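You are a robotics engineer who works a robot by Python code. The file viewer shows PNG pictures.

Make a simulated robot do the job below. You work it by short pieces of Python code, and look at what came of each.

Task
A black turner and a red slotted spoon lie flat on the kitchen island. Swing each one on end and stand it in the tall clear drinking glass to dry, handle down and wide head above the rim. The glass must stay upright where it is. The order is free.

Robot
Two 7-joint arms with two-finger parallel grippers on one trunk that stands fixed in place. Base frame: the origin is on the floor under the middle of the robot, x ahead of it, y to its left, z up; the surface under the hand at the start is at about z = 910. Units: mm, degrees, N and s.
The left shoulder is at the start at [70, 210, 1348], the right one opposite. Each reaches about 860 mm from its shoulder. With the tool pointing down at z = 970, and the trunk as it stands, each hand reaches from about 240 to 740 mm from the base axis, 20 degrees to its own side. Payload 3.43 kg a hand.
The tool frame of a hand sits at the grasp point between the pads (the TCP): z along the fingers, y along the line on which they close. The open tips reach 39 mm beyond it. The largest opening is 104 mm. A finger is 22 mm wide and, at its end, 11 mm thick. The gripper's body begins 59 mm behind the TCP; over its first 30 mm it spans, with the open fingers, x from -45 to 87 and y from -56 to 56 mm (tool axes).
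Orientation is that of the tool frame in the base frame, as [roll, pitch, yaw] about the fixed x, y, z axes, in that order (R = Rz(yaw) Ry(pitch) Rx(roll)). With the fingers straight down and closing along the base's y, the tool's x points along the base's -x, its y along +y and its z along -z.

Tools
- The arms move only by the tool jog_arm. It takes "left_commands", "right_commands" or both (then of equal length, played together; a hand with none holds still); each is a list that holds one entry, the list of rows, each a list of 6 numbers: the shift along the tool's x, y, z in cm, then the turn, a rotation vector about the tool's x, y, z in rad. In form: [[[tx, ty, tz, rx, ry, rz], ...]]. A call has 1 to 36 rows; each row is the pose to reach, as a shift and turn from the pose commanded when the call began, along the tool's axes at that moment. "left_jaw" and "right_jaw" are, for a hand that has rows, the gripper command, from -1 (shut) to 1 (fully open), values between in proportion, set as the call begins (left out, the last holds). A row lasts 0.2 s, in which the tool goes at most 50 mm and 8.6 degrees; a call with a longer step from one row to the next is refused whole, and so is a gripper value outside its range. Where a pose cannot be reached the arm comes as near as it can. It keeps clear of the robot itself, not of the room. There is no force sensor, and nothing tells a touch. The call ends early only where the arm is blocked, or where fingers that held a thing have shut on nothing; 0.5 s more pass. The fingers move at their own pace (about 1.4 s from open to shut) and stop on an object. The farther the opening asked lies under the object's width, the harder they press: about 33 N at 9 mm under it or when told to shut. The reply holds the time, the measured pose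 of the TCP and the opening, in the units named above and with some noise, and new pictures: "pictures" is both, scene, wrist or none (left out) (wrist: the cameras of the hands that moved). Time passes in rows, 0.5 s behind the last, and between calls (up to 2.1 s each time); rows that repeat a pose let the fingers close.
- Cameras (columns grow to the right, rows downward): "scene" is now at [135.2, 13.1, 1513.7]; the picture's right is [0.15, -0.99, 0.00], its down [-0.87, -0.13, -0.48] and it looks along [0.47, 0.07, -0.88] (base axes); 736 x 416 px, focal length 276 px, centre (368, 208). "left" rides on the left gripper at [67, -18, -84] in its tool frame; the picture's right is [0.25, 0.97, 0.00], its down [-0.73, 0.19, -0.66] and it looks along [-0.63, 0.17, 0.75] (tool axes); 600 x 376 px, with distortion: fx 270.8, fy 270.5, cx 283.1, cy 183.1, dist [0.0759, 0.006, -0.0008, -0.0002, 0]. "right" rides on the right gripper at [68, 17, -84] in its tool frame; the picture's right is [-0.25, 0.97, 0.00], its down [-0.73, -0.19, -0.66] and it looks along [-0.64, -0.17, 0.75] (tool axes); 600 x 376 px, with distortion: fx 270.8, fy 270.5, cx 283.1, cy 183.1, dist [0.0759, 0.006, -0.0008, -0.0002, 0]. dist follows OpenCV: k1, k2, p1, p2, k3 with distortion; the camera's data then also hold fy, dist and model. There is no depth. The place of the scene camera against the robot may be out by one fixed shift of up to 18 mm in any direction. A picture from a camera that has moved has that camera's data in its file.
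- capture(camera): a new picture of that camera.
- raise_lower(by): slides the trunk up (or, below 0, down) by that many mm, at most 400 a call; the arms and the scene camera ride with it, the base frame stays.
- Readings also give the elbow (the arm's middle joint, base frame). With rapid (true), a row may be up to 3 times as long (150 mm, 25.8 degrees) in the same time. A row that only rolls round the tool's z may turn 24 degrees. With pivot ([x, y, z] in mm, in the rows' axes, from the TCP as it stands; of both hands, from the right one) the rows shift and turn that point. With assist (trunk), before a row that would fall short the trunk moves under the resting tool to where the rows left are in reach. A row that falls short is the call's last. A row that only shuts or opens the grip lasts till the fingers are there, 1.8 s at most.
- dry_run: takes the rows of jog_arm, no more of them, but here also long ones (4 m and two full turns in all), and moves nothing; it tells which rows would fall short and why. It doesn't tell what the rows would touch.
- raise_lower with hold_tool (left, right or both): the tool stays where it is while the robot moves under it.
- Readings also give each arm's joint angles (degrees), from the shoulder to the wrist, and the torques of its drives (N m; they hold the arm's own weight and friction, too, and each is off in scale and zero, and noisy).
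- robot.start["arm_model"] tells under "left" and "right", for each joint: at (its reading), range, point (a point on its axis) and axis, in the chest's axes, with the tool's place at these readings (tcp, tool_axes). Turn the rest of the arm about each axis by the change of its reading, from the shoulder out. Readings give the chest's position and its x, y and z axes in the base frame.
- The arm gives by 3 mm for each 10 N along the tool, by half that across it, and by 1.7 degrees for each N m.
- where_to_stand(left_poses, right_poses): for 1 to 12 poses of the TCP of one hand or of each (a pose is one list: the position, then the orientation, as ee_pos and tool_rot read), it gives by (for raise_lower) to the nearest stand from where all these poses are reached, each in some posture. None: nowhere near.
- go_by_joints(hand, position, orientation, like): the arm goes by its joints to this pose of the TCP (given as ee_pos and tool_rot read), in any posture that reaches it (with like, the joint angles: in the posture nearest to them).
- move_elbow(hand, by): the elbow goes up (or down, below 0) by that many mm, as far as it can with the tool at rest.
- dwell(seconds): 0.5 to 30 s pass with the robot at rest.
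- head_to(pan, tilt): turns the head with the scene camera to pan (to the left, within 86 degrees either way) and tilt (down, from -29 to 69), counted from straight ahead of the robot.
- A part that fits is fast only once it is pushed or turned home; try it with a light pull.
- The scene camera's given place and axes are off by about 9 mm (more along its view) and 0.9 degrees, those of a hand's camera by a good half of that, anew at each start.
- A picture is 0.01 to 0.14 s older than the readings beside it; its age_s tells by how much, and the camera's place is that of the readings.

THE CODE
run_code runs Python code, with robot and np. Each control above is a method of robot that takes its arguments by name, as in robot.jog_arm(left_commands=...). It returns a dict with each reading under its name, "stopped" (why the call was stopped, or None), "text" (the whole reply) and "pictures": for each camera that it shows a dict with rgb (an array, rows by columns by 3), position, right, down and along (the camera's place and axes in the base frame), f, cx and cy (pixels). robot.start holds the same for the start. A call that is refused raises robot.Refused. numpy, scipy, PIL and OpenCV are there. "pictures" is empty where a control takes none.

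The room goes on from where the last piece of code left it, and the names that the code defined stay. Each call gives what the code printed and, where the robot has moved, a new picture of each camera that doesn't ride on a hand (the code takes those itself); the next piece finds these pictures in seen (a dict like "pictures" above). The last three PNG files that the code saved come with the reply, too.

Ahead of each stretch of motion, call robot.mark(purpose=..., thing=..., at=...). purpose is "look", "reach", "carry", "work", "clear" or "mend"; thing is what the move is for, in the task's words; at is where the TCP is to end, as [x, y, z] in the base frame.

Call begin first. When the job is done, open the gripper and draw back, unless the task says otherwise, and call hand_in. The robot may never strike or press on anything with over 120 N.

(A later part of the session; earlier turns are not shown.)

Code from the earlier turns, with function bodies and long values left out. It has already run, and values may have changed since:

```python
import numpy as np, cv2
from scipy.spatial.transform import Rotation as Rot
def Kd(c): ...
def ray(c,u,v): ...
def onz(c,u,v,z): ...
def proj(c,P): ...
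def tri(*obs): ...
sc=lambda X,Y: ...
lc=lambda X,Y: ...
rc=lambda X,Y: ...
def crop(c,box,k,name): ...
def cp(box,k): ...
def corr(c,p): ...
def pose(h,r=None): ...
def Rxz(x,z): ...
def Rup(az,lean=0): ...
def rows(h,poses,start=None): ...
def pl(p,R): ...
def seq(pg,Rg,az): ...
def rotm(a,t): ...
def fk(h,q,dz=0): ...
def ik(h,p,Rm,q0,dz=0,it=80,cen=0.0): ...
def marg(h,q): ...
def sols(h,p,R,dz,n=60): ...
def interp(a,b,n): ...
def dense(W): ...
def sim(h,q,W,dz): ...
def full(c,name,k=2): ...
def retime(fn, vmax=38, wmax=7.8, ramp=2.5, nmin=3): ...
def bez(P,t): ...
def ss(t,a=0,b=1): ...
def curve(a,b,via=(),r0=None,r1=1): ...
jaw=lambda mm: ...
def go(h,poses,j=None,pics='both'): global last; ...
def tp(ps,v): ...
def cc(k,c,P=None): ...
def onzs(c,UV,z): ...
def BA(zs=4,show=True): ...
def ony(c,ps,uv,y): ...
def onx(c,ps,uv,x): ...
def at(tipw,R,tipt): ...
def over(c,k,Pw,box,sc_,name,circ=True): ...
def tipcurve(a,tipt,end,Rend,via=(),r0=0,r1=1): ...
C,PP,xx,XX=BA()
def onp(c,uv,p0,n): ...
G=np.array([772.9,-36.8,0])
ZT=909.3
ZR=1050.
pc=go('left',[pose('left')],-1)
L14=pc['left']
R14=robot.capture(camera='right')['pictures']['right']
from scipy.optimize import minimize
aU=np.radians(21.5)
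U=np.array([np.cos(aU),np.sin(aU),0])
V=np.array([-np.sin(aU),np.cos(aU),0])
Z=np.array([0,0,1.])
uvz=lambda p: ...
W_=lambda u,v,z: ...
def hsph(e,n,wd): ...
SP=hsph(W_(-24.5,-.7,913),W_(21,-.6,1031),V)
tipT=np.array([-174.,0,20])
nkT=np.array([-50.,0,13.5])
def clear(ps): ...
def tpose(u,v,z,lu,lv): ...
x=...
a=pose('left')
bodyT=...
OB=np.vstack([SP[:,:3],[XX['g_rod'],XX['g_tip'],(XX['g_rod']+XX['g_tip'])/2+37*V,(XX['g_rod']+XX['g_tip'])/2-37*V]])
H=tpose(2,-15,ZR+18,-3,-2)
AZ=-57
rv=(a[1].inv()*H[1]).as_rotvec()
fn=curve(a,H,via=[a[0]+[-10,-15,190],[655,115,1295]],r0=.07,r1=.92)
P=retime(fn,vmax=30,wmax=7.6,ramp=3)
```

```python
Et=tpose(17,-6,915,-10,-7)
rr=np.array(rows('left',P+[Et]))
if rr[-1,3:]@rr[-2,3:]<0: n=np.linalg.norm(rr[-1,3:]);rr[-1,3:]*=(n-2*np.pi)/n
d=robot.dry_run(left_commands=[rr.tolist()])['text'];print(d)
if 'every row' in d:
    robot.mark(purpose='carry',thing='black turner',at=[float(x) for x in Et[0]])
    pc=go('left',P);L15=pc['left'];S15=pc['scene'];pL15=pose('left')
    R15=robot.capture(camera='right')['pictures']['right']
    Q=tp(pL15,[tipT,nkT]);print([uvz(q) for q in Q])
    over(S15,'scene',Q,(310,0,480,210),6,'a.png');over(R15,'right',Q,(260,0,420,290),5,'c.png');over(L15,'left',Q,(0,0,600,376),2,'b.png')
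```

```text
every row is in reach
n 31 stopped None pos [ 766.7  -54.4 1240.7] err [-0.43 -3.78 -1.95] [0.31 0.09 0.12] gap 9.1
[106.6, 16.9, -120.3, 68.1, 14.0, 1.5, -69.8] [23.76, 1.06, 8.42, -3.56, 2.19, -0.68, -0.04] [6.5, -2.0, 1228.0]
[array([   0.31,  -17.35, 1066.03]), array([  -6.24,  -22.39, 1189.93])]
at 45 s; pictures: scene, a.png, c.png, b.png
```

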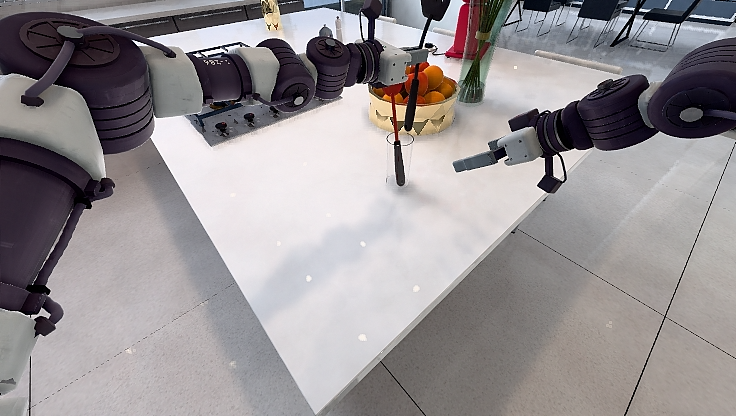

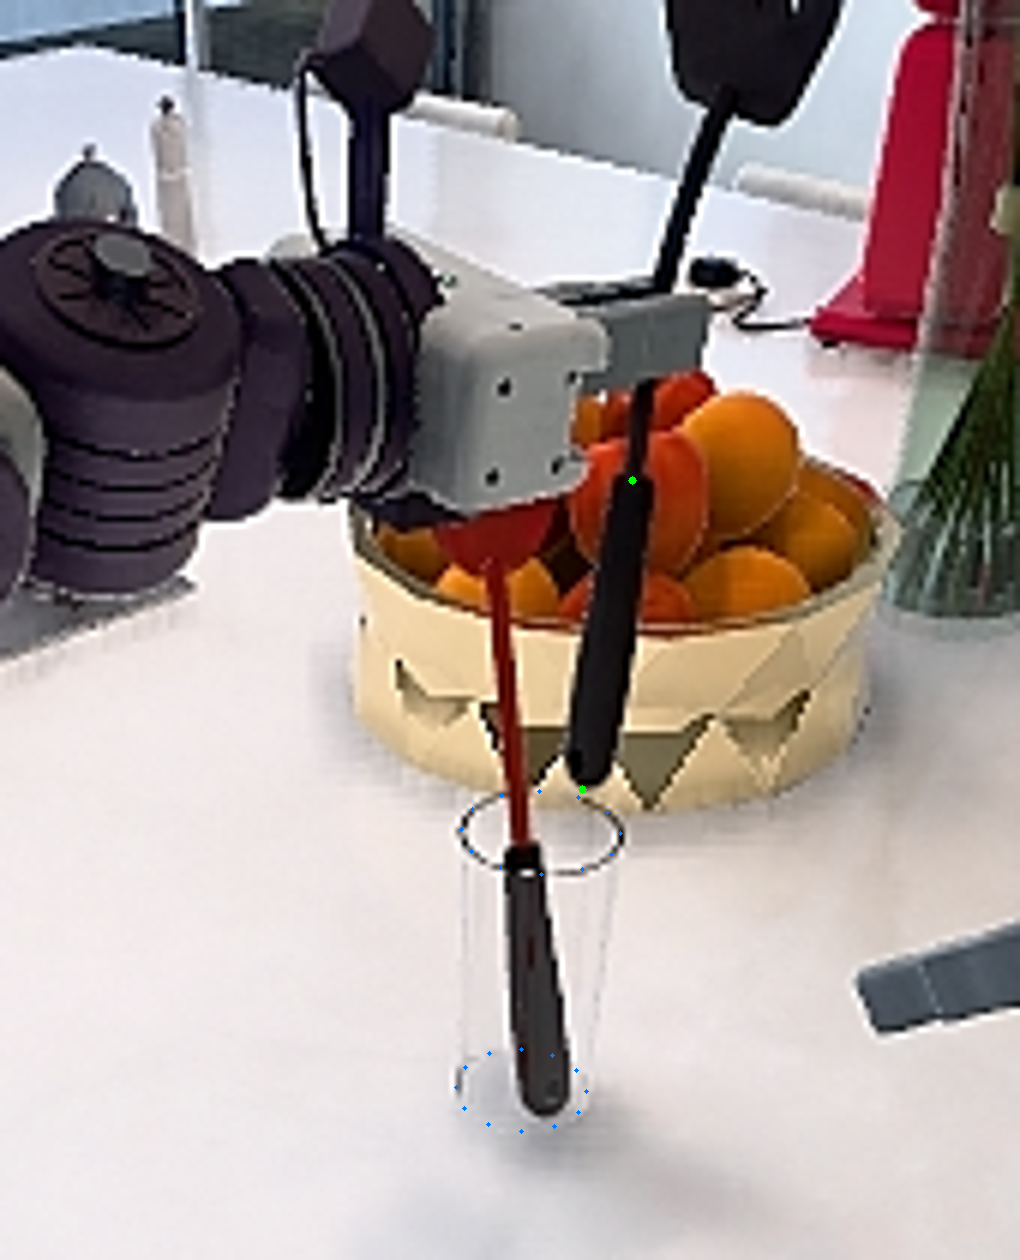

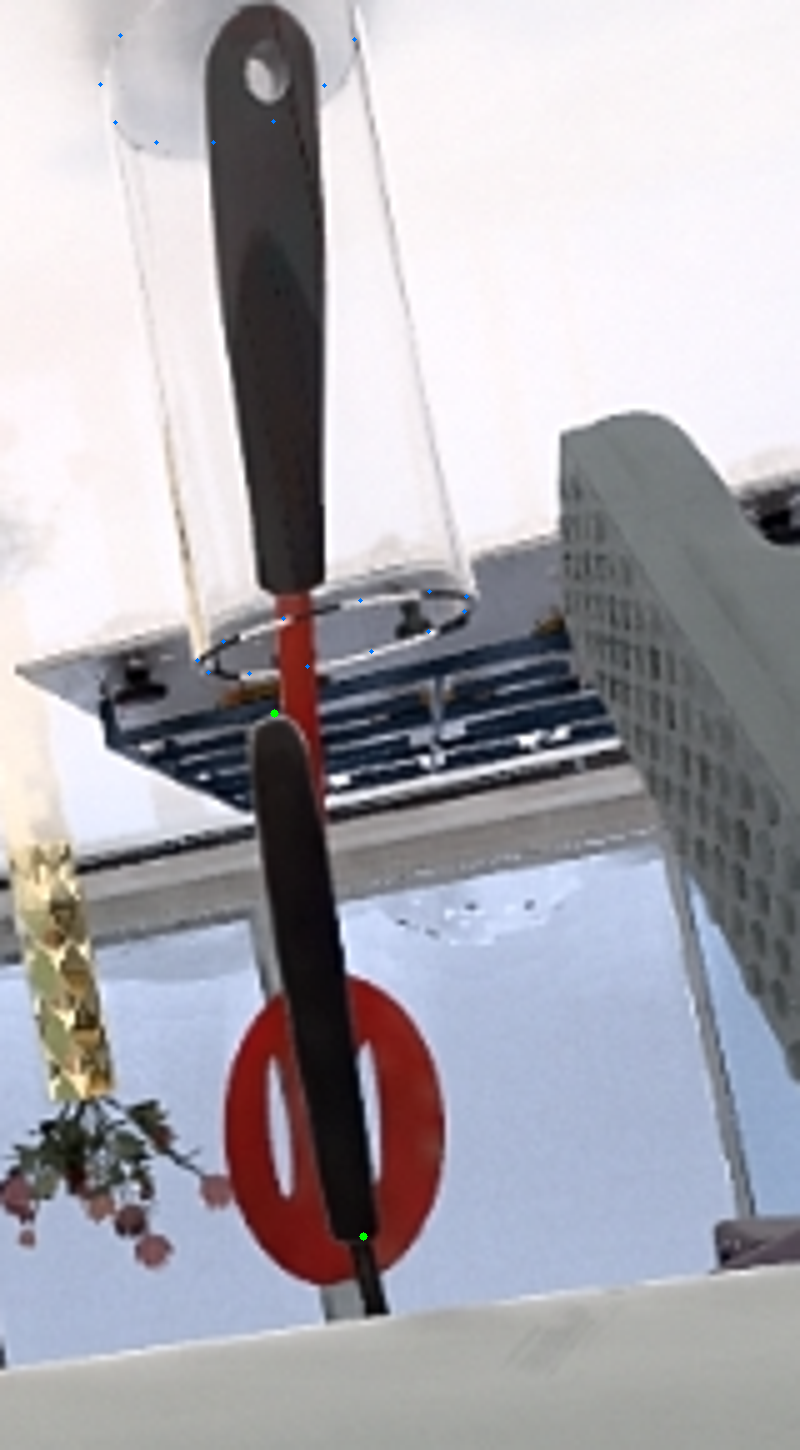

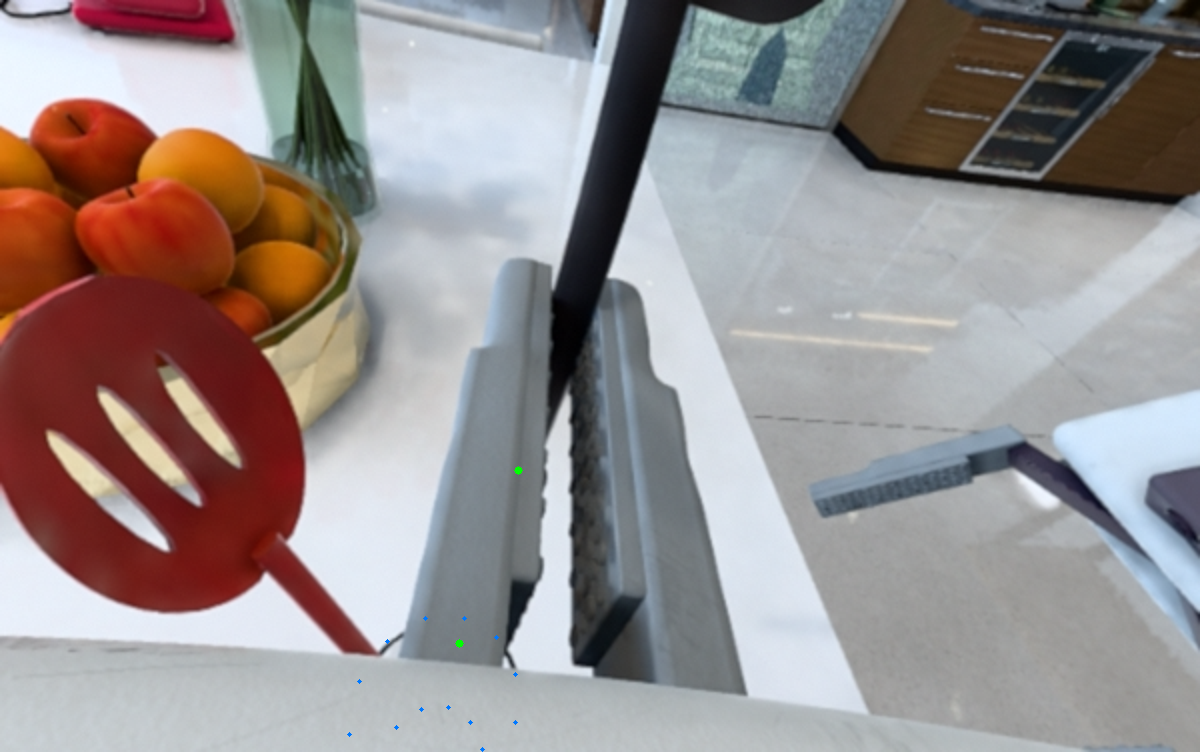

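```python
tipT=np.array([-173.5,0,20.5])
mid=(XX['g_rod']+XX['g_tip'])/2;hl=(XX['g_tip']-XX['g_rod'])/2
OB=np.vstack([SP[:,:3],[mid+hl*np.cos(t)+37*V*np.sin(t) for t in np.linspace(0,6.28,24)],np.linspace(XX['g_neck'],XX['g_rod'],12)])
def boxd(ps,lo,hi):
    q=ps[1].inv().apply(OB-ps[0]);return np.linalg.norm(np.maximum(0,np.maximum(np.array(lo)-q,q-np.array(hi))),axis=1).min()
M=tpose(7,-18.3,980,-4.5,-2)
P=retime(tipcurve(pose('left'),tipT,tp(M,tipT),M[1],via=[W_(3,-16.5,1030)]),vmax=14,ramp=2.5)
for ps in P+interp(M,tpose(16,-6,915,-9,-7),5):print(uvz(tp(ps,tipT)),np.round(clear(ps),1),round(boxd(ps,[-25,-58,-130],[25,58,-55])),round(boxd(ps,[-11,-38,-59],[11,38,28])))
pc=go('left',P);L16=pc['left'];S16=pc['scene'];pL16=pose('left')
R16=robot.capture(camera='right')['pictures']['right']
Q=tp(pL16,[tipT,nkT]);print([uvz(q) for q in Q])
over(S16,'scene',Q,(310,0,480,210),6,'a.png');over(R16,'right',Q,(260,0,420,290),5,'c.png');over(L16,'left',Q,(0,0,600,376),2,'b.png')
```

```text
[   0.83  -17.68 1061.08] [24.7 99. ] 61 52
[   1.6   -17.43 1050.26] [20.6 99. ] 56 49
[   2.6   -17.28 1036.75] [14.2  5.4] 50 46
[   3.62  -17.31 1023.24] [8.2 4.6] 45 42
[   4.66  -17.49 1009.74] [4.1 4. ] 41 37
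[  5.71 -17.79 996.22] [1.4 3.7] 38 33
[  6.57 -18.11 985.41] [0.9 3.3] 37 31
[  7.  -18.3 980. ] [1. 3.] 37 31
[  8.82 -15.83 966.81] [-0.8  3.8] 37 30
[ 10.63 -13.37 953.72] [-2.1  4.2] 38 26
[ 12.43 -10.91 940.72] [-3.3  4.2] 40 22
[ 14.22  -8.45 927.81] [-3.7  3.6] 41 18
[ 16.  -6. 915.] [-3.7  3.3] 45 15
n 8 stopped None pos [ 770.1  -51.9 1153.8] err [ 0.31  1.11 -0.13] [-0.06 -0.07 -0.18] gap 9.1
[95.3, 15.5, -120.7, 59.3, 22.8, 11.2, -76.5] [23.82, 0.22, 8.24, -2.98, 2.18, -0.6, -0.02] [6.4, -1.8, 1228.0]
[array([  7.81, -17.69, 979.89]), array([  -2.  ,  -21.78, 1103.13])]
at 47 s; pictures: scene, a.png, c.png, b.png
```

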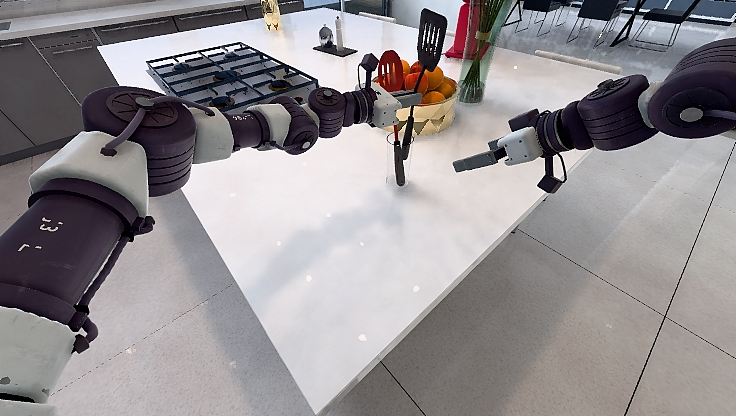

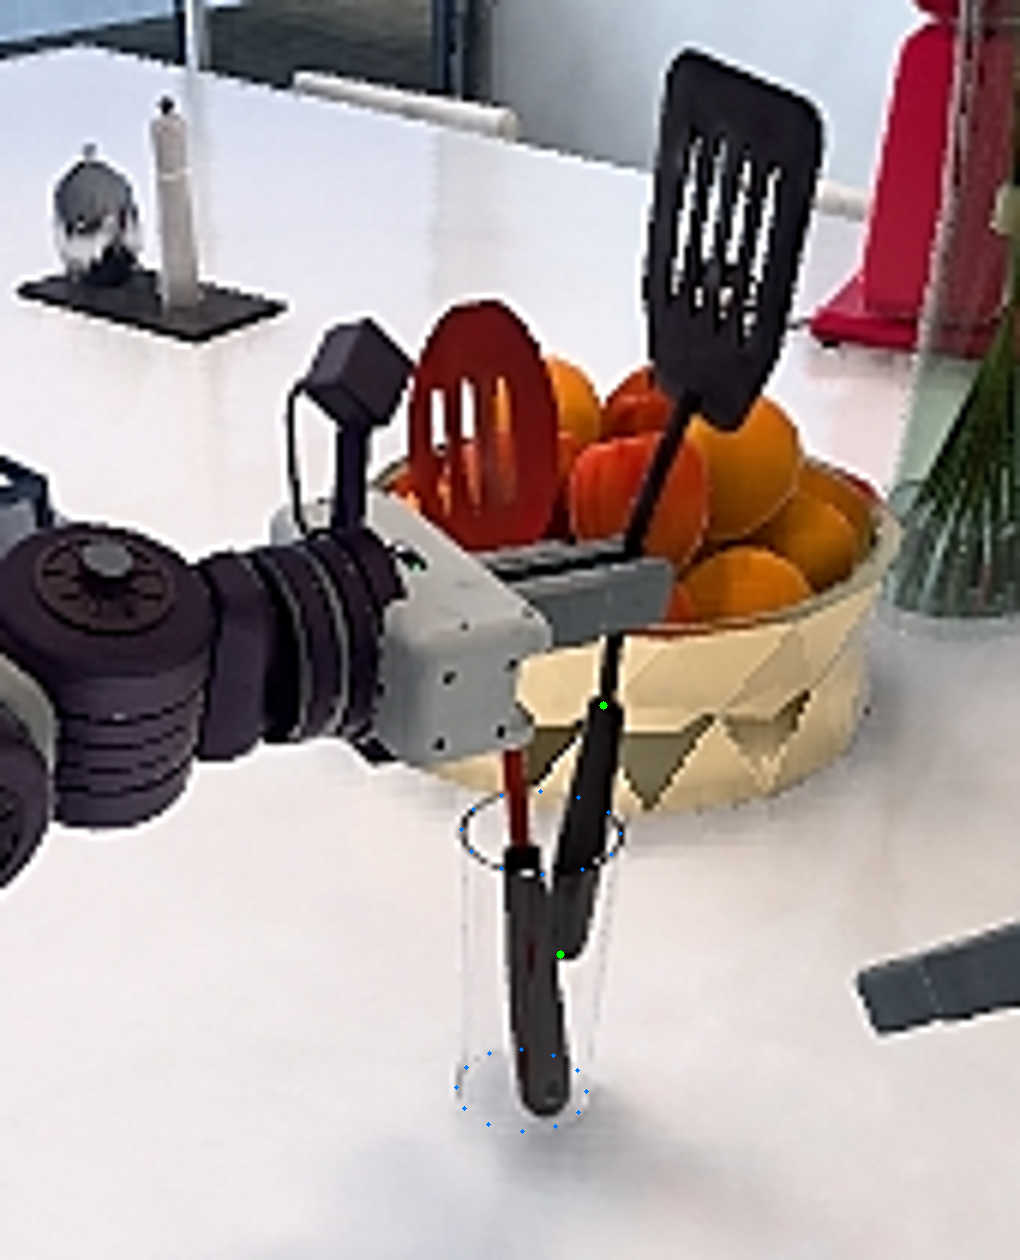

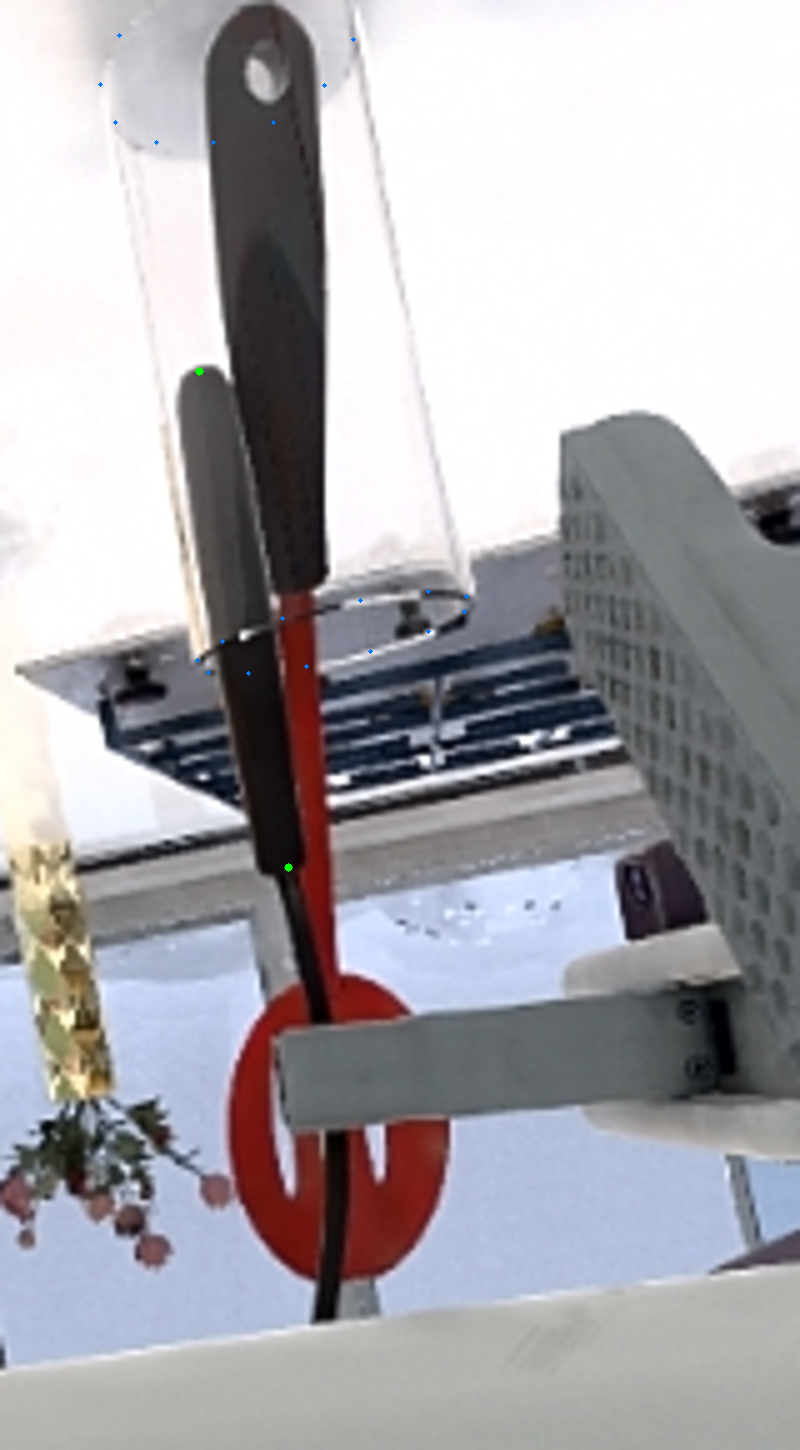

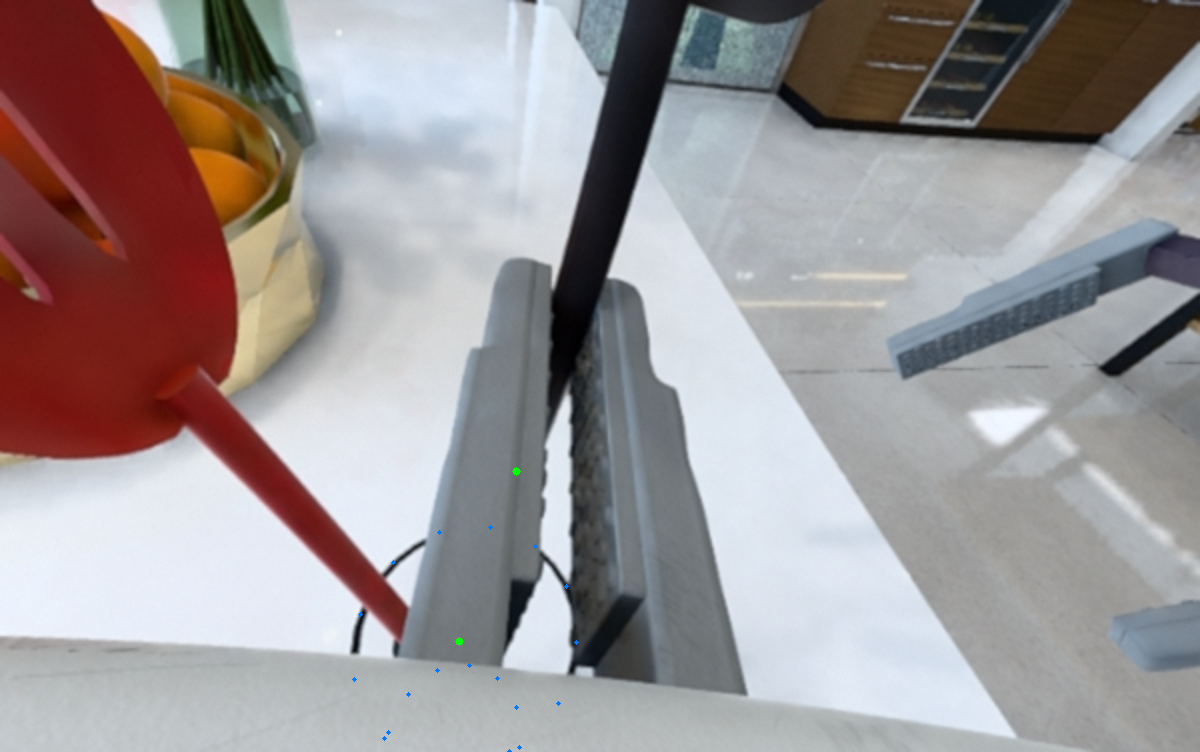

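```python
Et=tpose(15,-7.5,915,-10.5,-5.5);print(np.round(clear(Et),1),uvz(tp(Et,nkT)))
P=retime(tipcurve(pose('left'),tipT,tp(Et,tipT),Et[1],via=[W_(9.5,-16,945)]),vmax=12,wmax=2,ramp=2.5)
pc=go('left',P);L17=pc['left'];S17=pc['scene'];pL17=pose('left')
R17=robot.capture(camera='right')['pictures']['right']
Q=tp(pL17,[tipT,nkT]);print([uvz(q) for q in Q])
over(S17,'scene',Q,(310,0,480,210),6,'a.png');over(R17,'right',Q,(260,0,420,290),5,'c.png');over(L17,'left',Q,(0,0,600,376),2,'b.png')
```

```text
[-4.6  4.1] [  -7.44  -19.16 1036.09]
n 8 stopped None pos [ 760.9  -57.4 1086.5] err [ 0.6  -1.08  0.21] [-0.13  0.29 -0.02] gap 9.1
[90.6, 14.2, -123.8, 59.4, 25.4, 7.8, -85.1] [23.25, 0.23, 7.9, -2.76, 2.39, -0.42, -0.04] [6.4, -1.8, 1227.9]
[array([ 14.2 ,  -8.77, 915.03]), array([  -7.57,  -20.4 , 1036.24])]
at 49 s; pictures: scene, a.png, c.png, b.png
```

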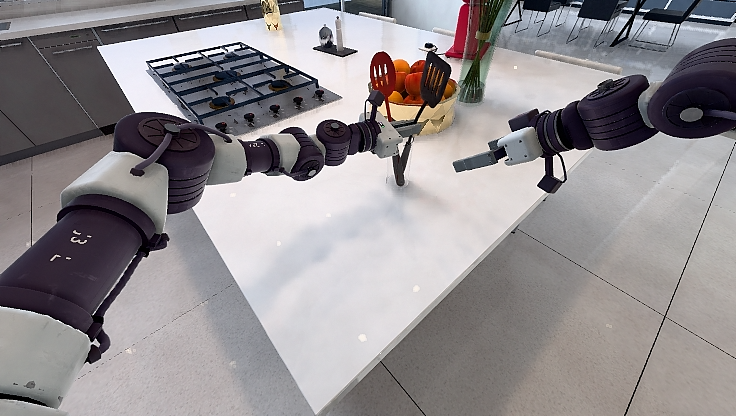

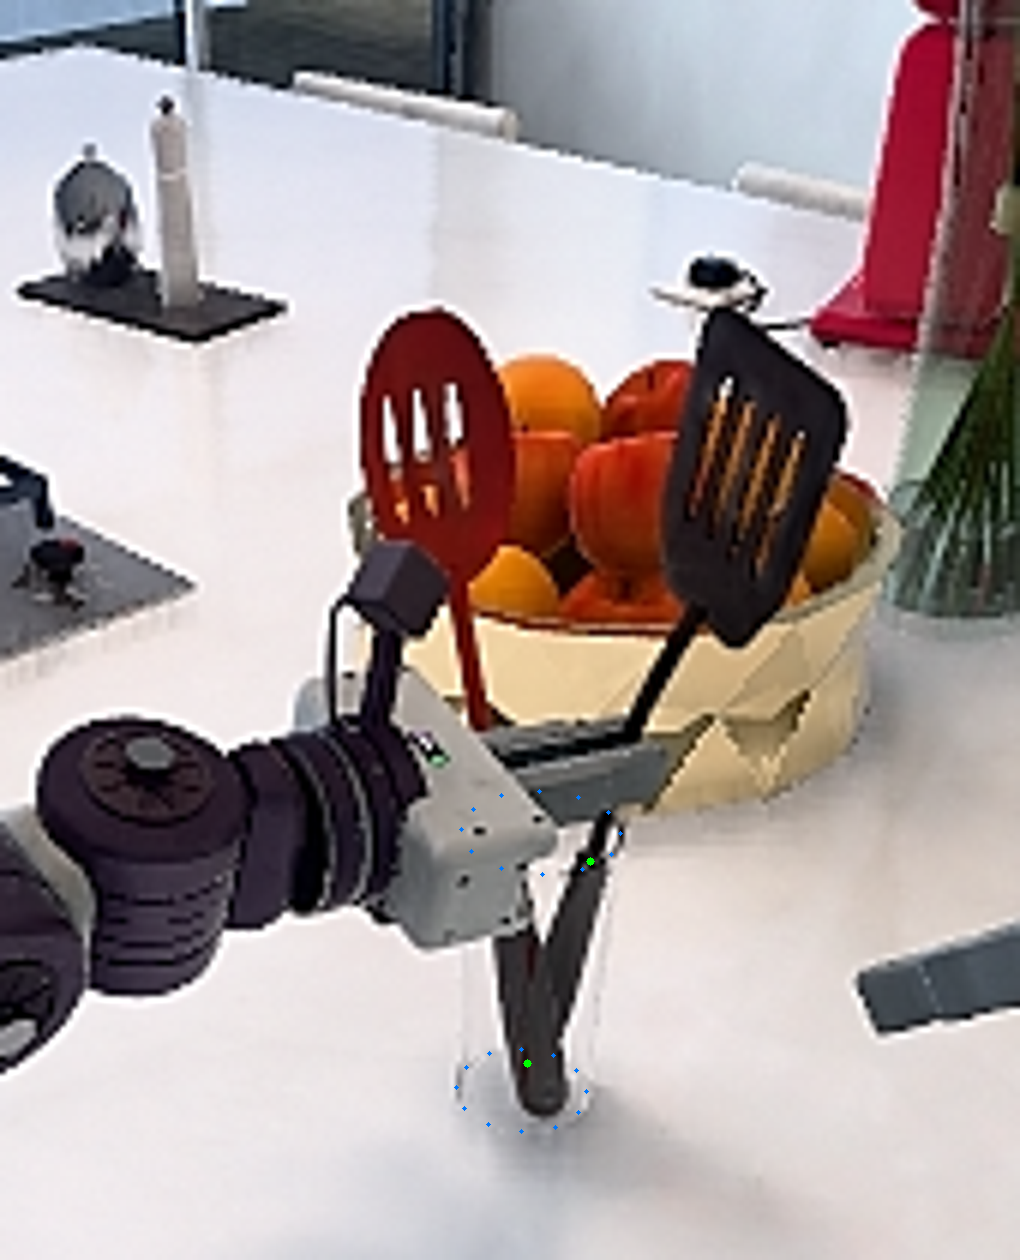

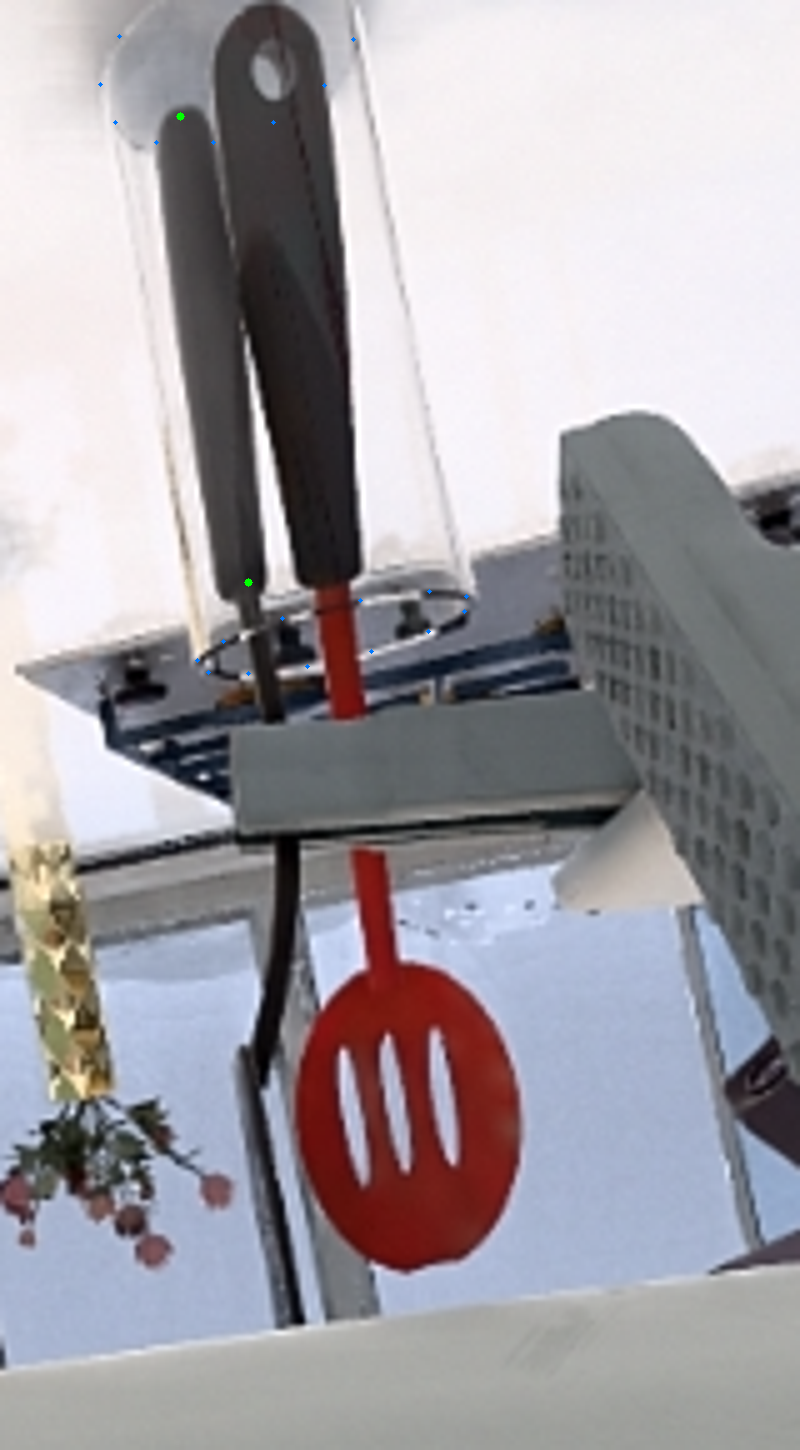

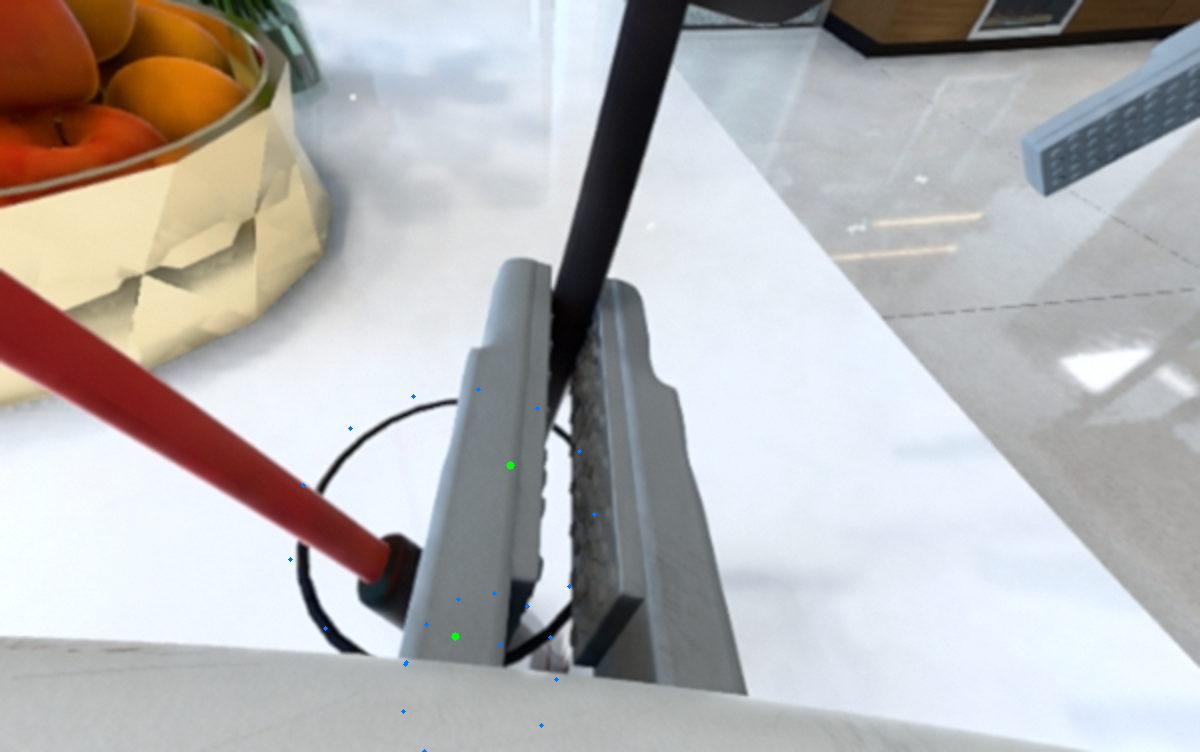

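```python
a=pose('left');back=a[0]-a[1].apply([0,0,150])+[-15,0,10]
robot.mark(purpose='clear',thing='black turner',at=[float(x) for x in back])
pc=go('left',[a],jaw(44));L18=pc['left'];S18=pc['scene']
R18=robot.capture(camera='right')['pictures']['right']
over(S18,'scene',Q,(310,0,480,210),6,'a.png');over(R18,'right',Q,(260,0,420,290),5,'c.png');over(L18,'left',Q,(0,0,600,376),2,'b.png')
```

```text
n 1 stopped None pos [ 760.3  -56.  1087.8] err [-0.6  1.4  1.3] [ 0.1  -0.25  0.18] gap 44.1
[90.6, 14.3, -123.8, 59.4, 25.5, 7.8, -85.2] [22.91, 0.8, 7.57, -2.38, 2.18, -0.41, 0.0] [6.3, -1.8, 1228.0]
at 50 s; pictures: scene, a.png, c.png, b.png
```

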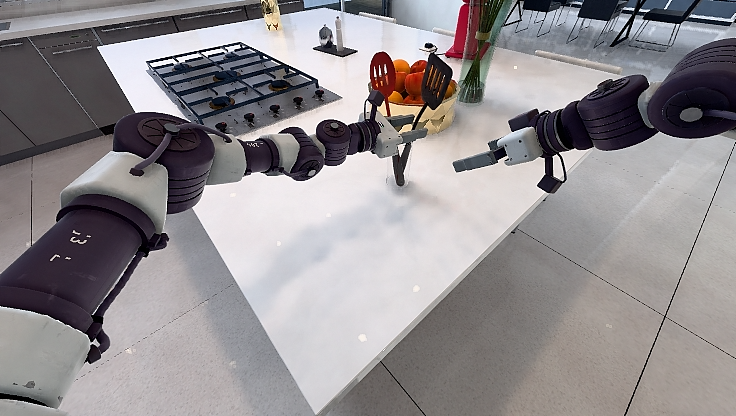

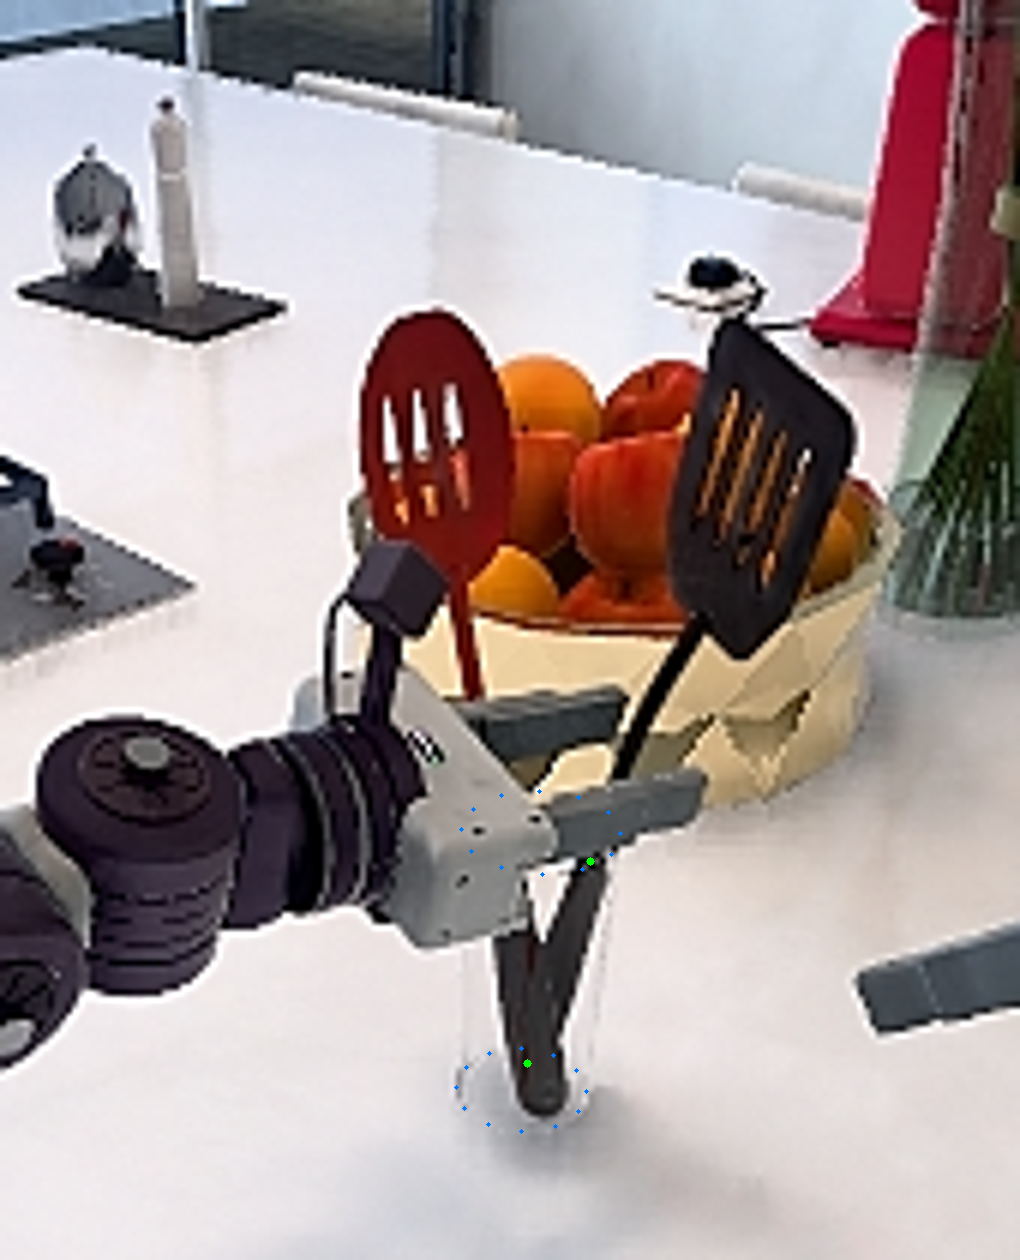

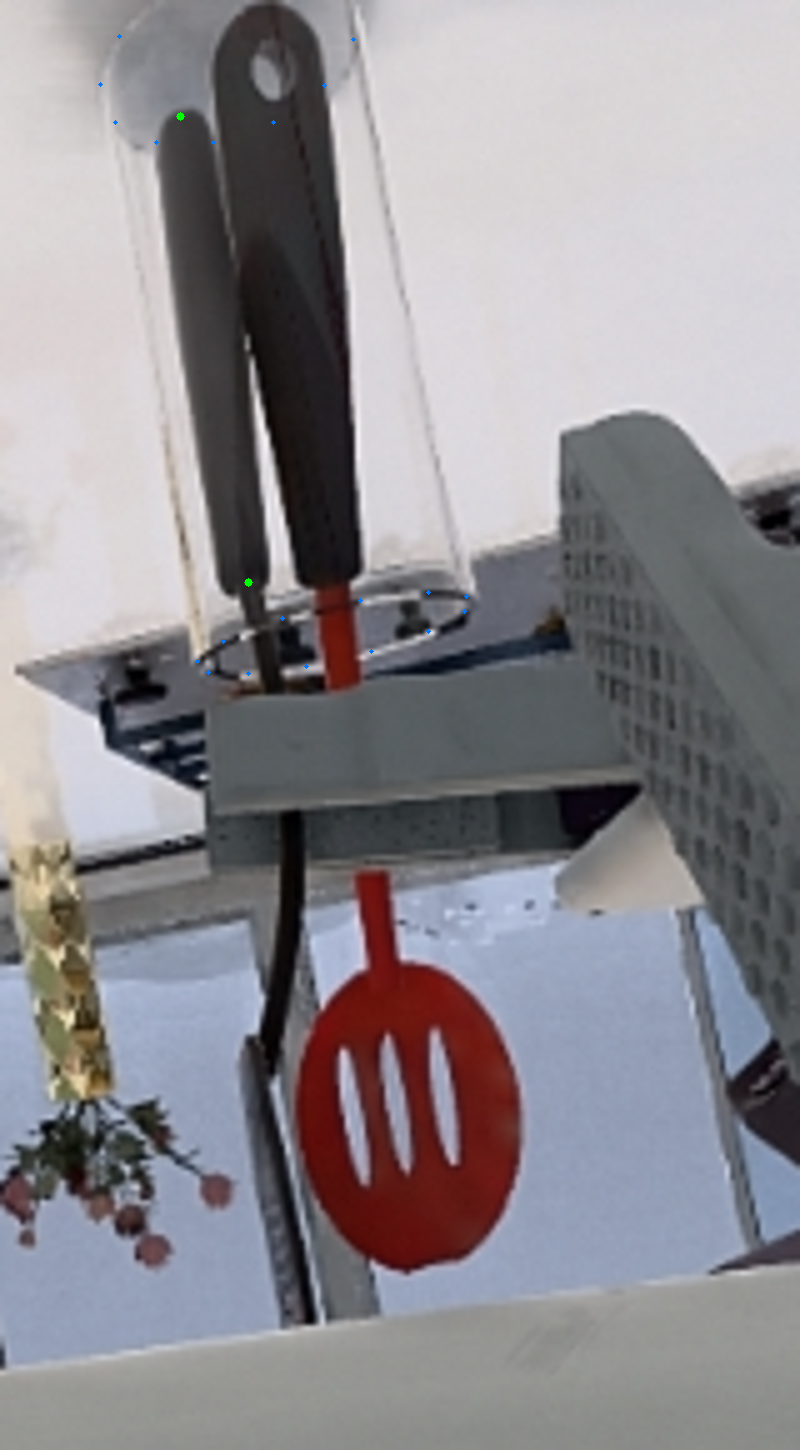

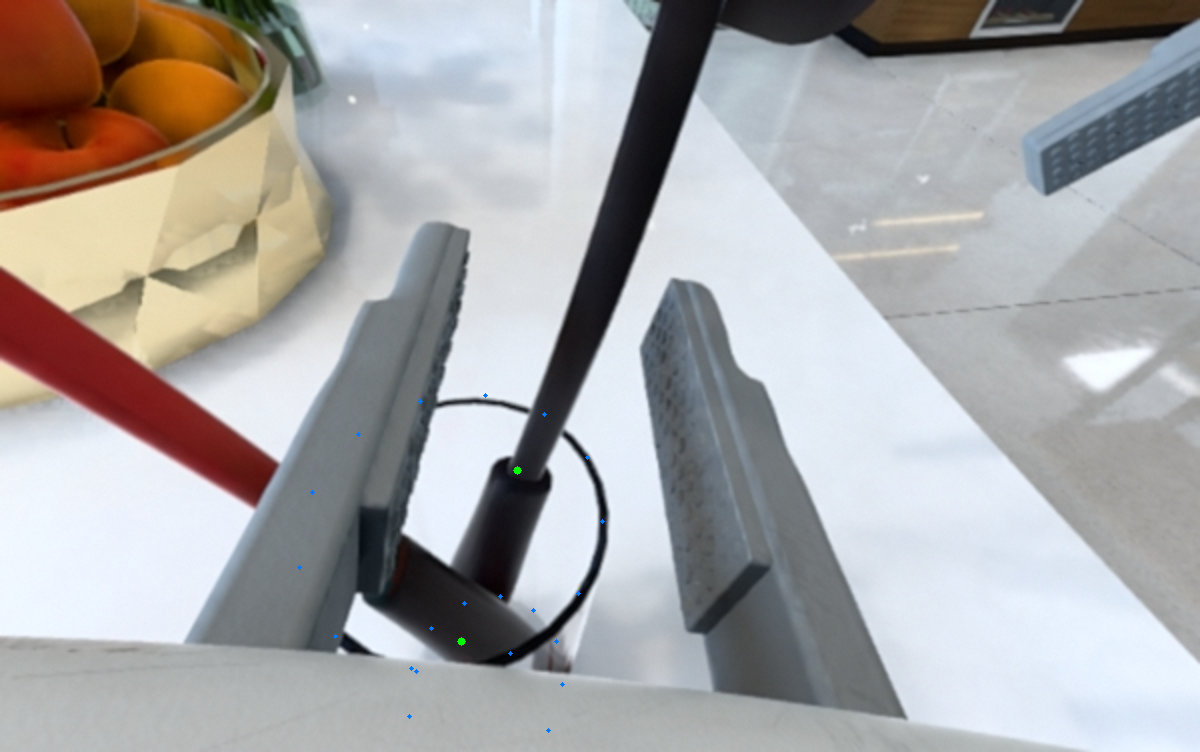

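```python
a=pose('left')
P=retime(curve(a,(back,a[1]),via=[a[0]-a[1].apply([0,0,80])]),vmax=30,ramp=3)
d=robot.dry_run(left_commands=[rows('left',P)])['text'];print(d)
if 'every row' in d:
    pc=go('left',P);L19=pc['left'];S19=pc['scene']
    R19=robot.capture(camera='right')['pictures']['right']
    over(S19,'scene',Q,(310,0,480,210),6,'a.png');over(R19,'right',Q,(260,0,420,290),5,'c.png');over(L19,'left',Q,(0,0,600,376),2,'b.png')
```

```text
every row is in reach
n 8 stopped None pos [ 662.    66.9 1112.3] err [-0.06  1.04 -0.92] [-0.07  0.09 -0.29] gap 44.1
[97.2, 41.8, -122.1, 95.6, 21.6, 3.1, -99.0] [18.44, -0.77, 9.44, -0.86, 2.28, -0.17, -0.02] [4.3, -0.3, 1226.3]
at 53 s; pictures: scene, a.png, c.png, b.png
```

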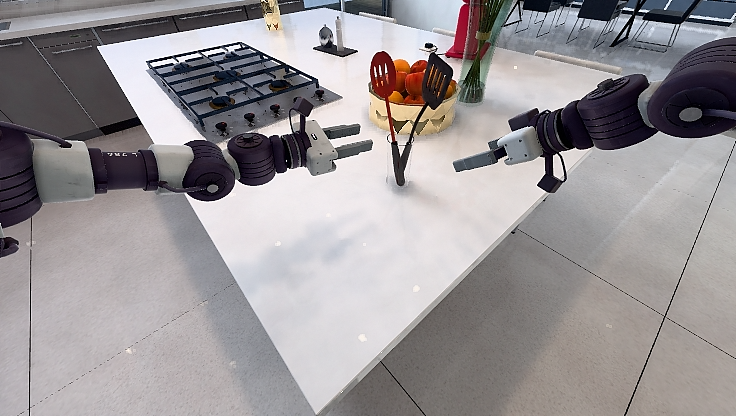

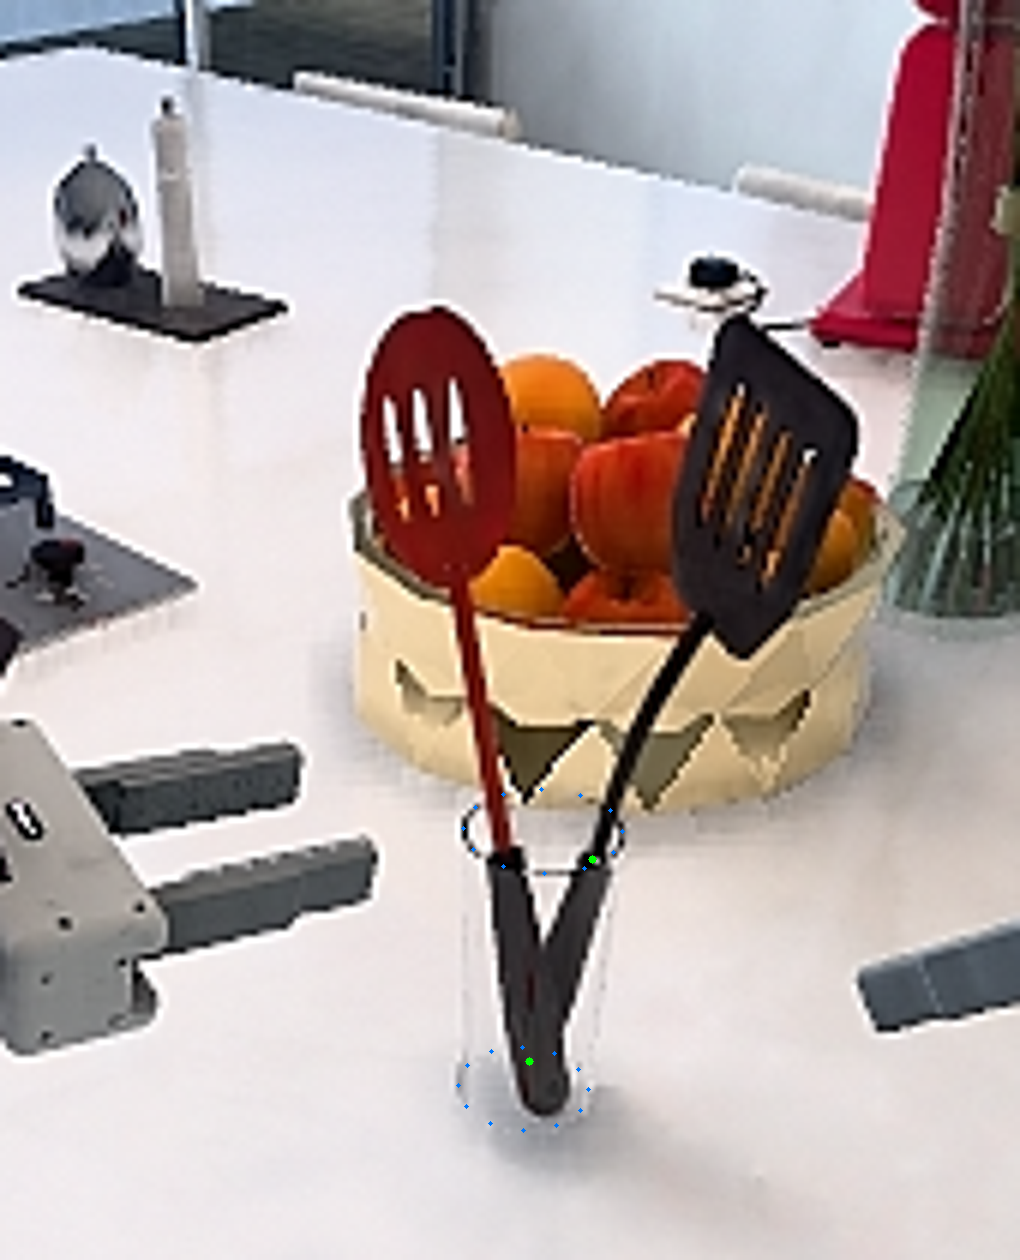

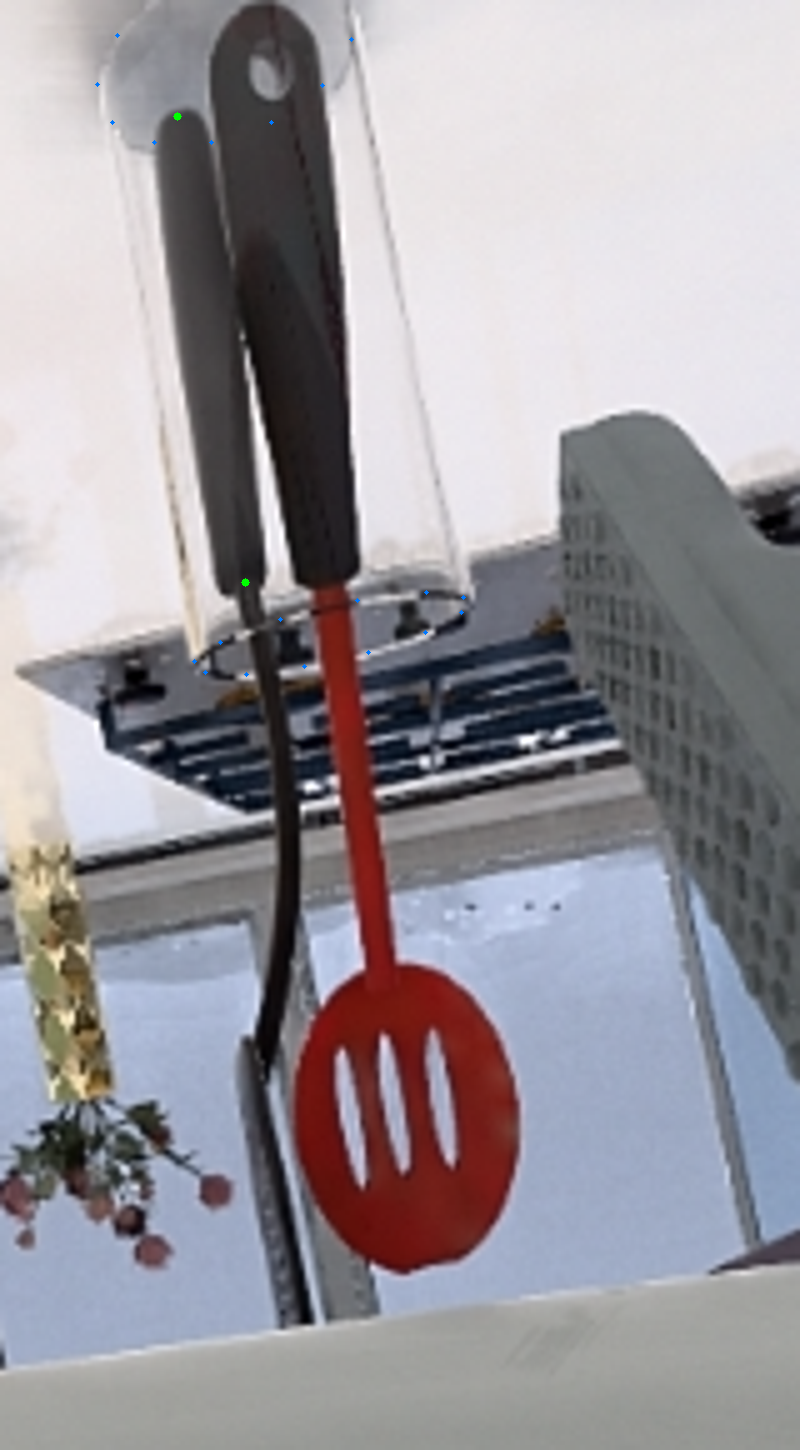

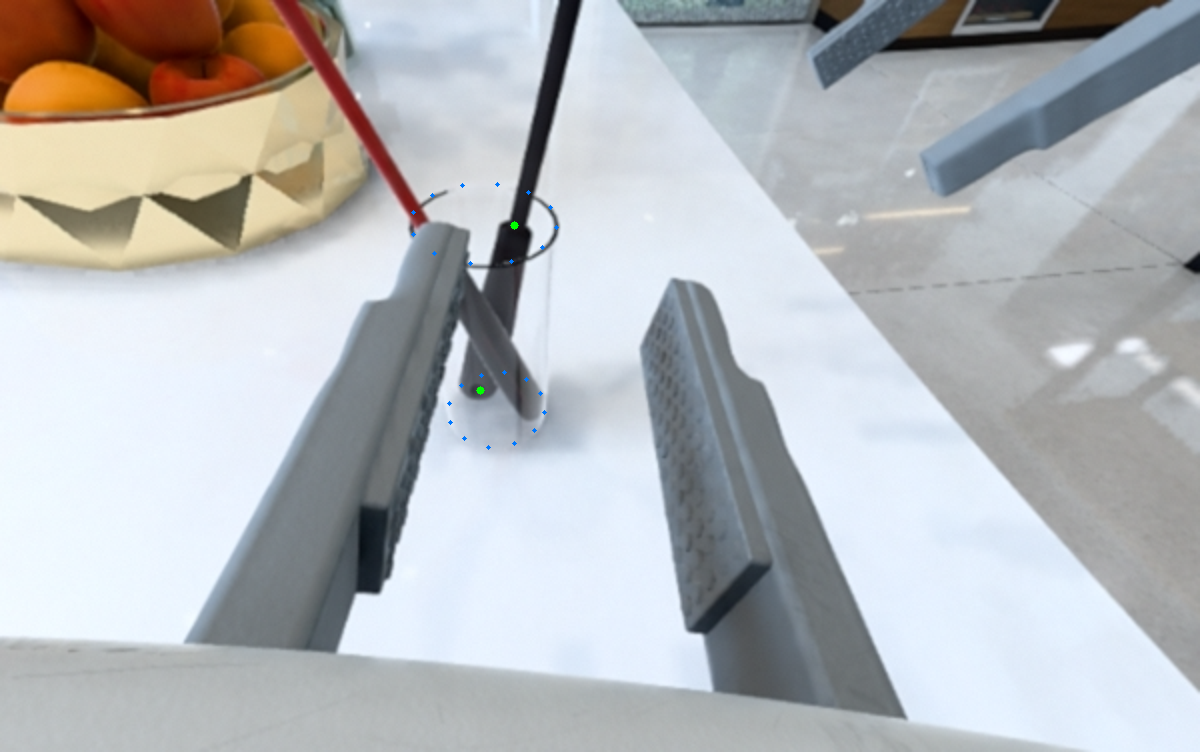

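Request:
hand_in()

```text
Handed in.
```

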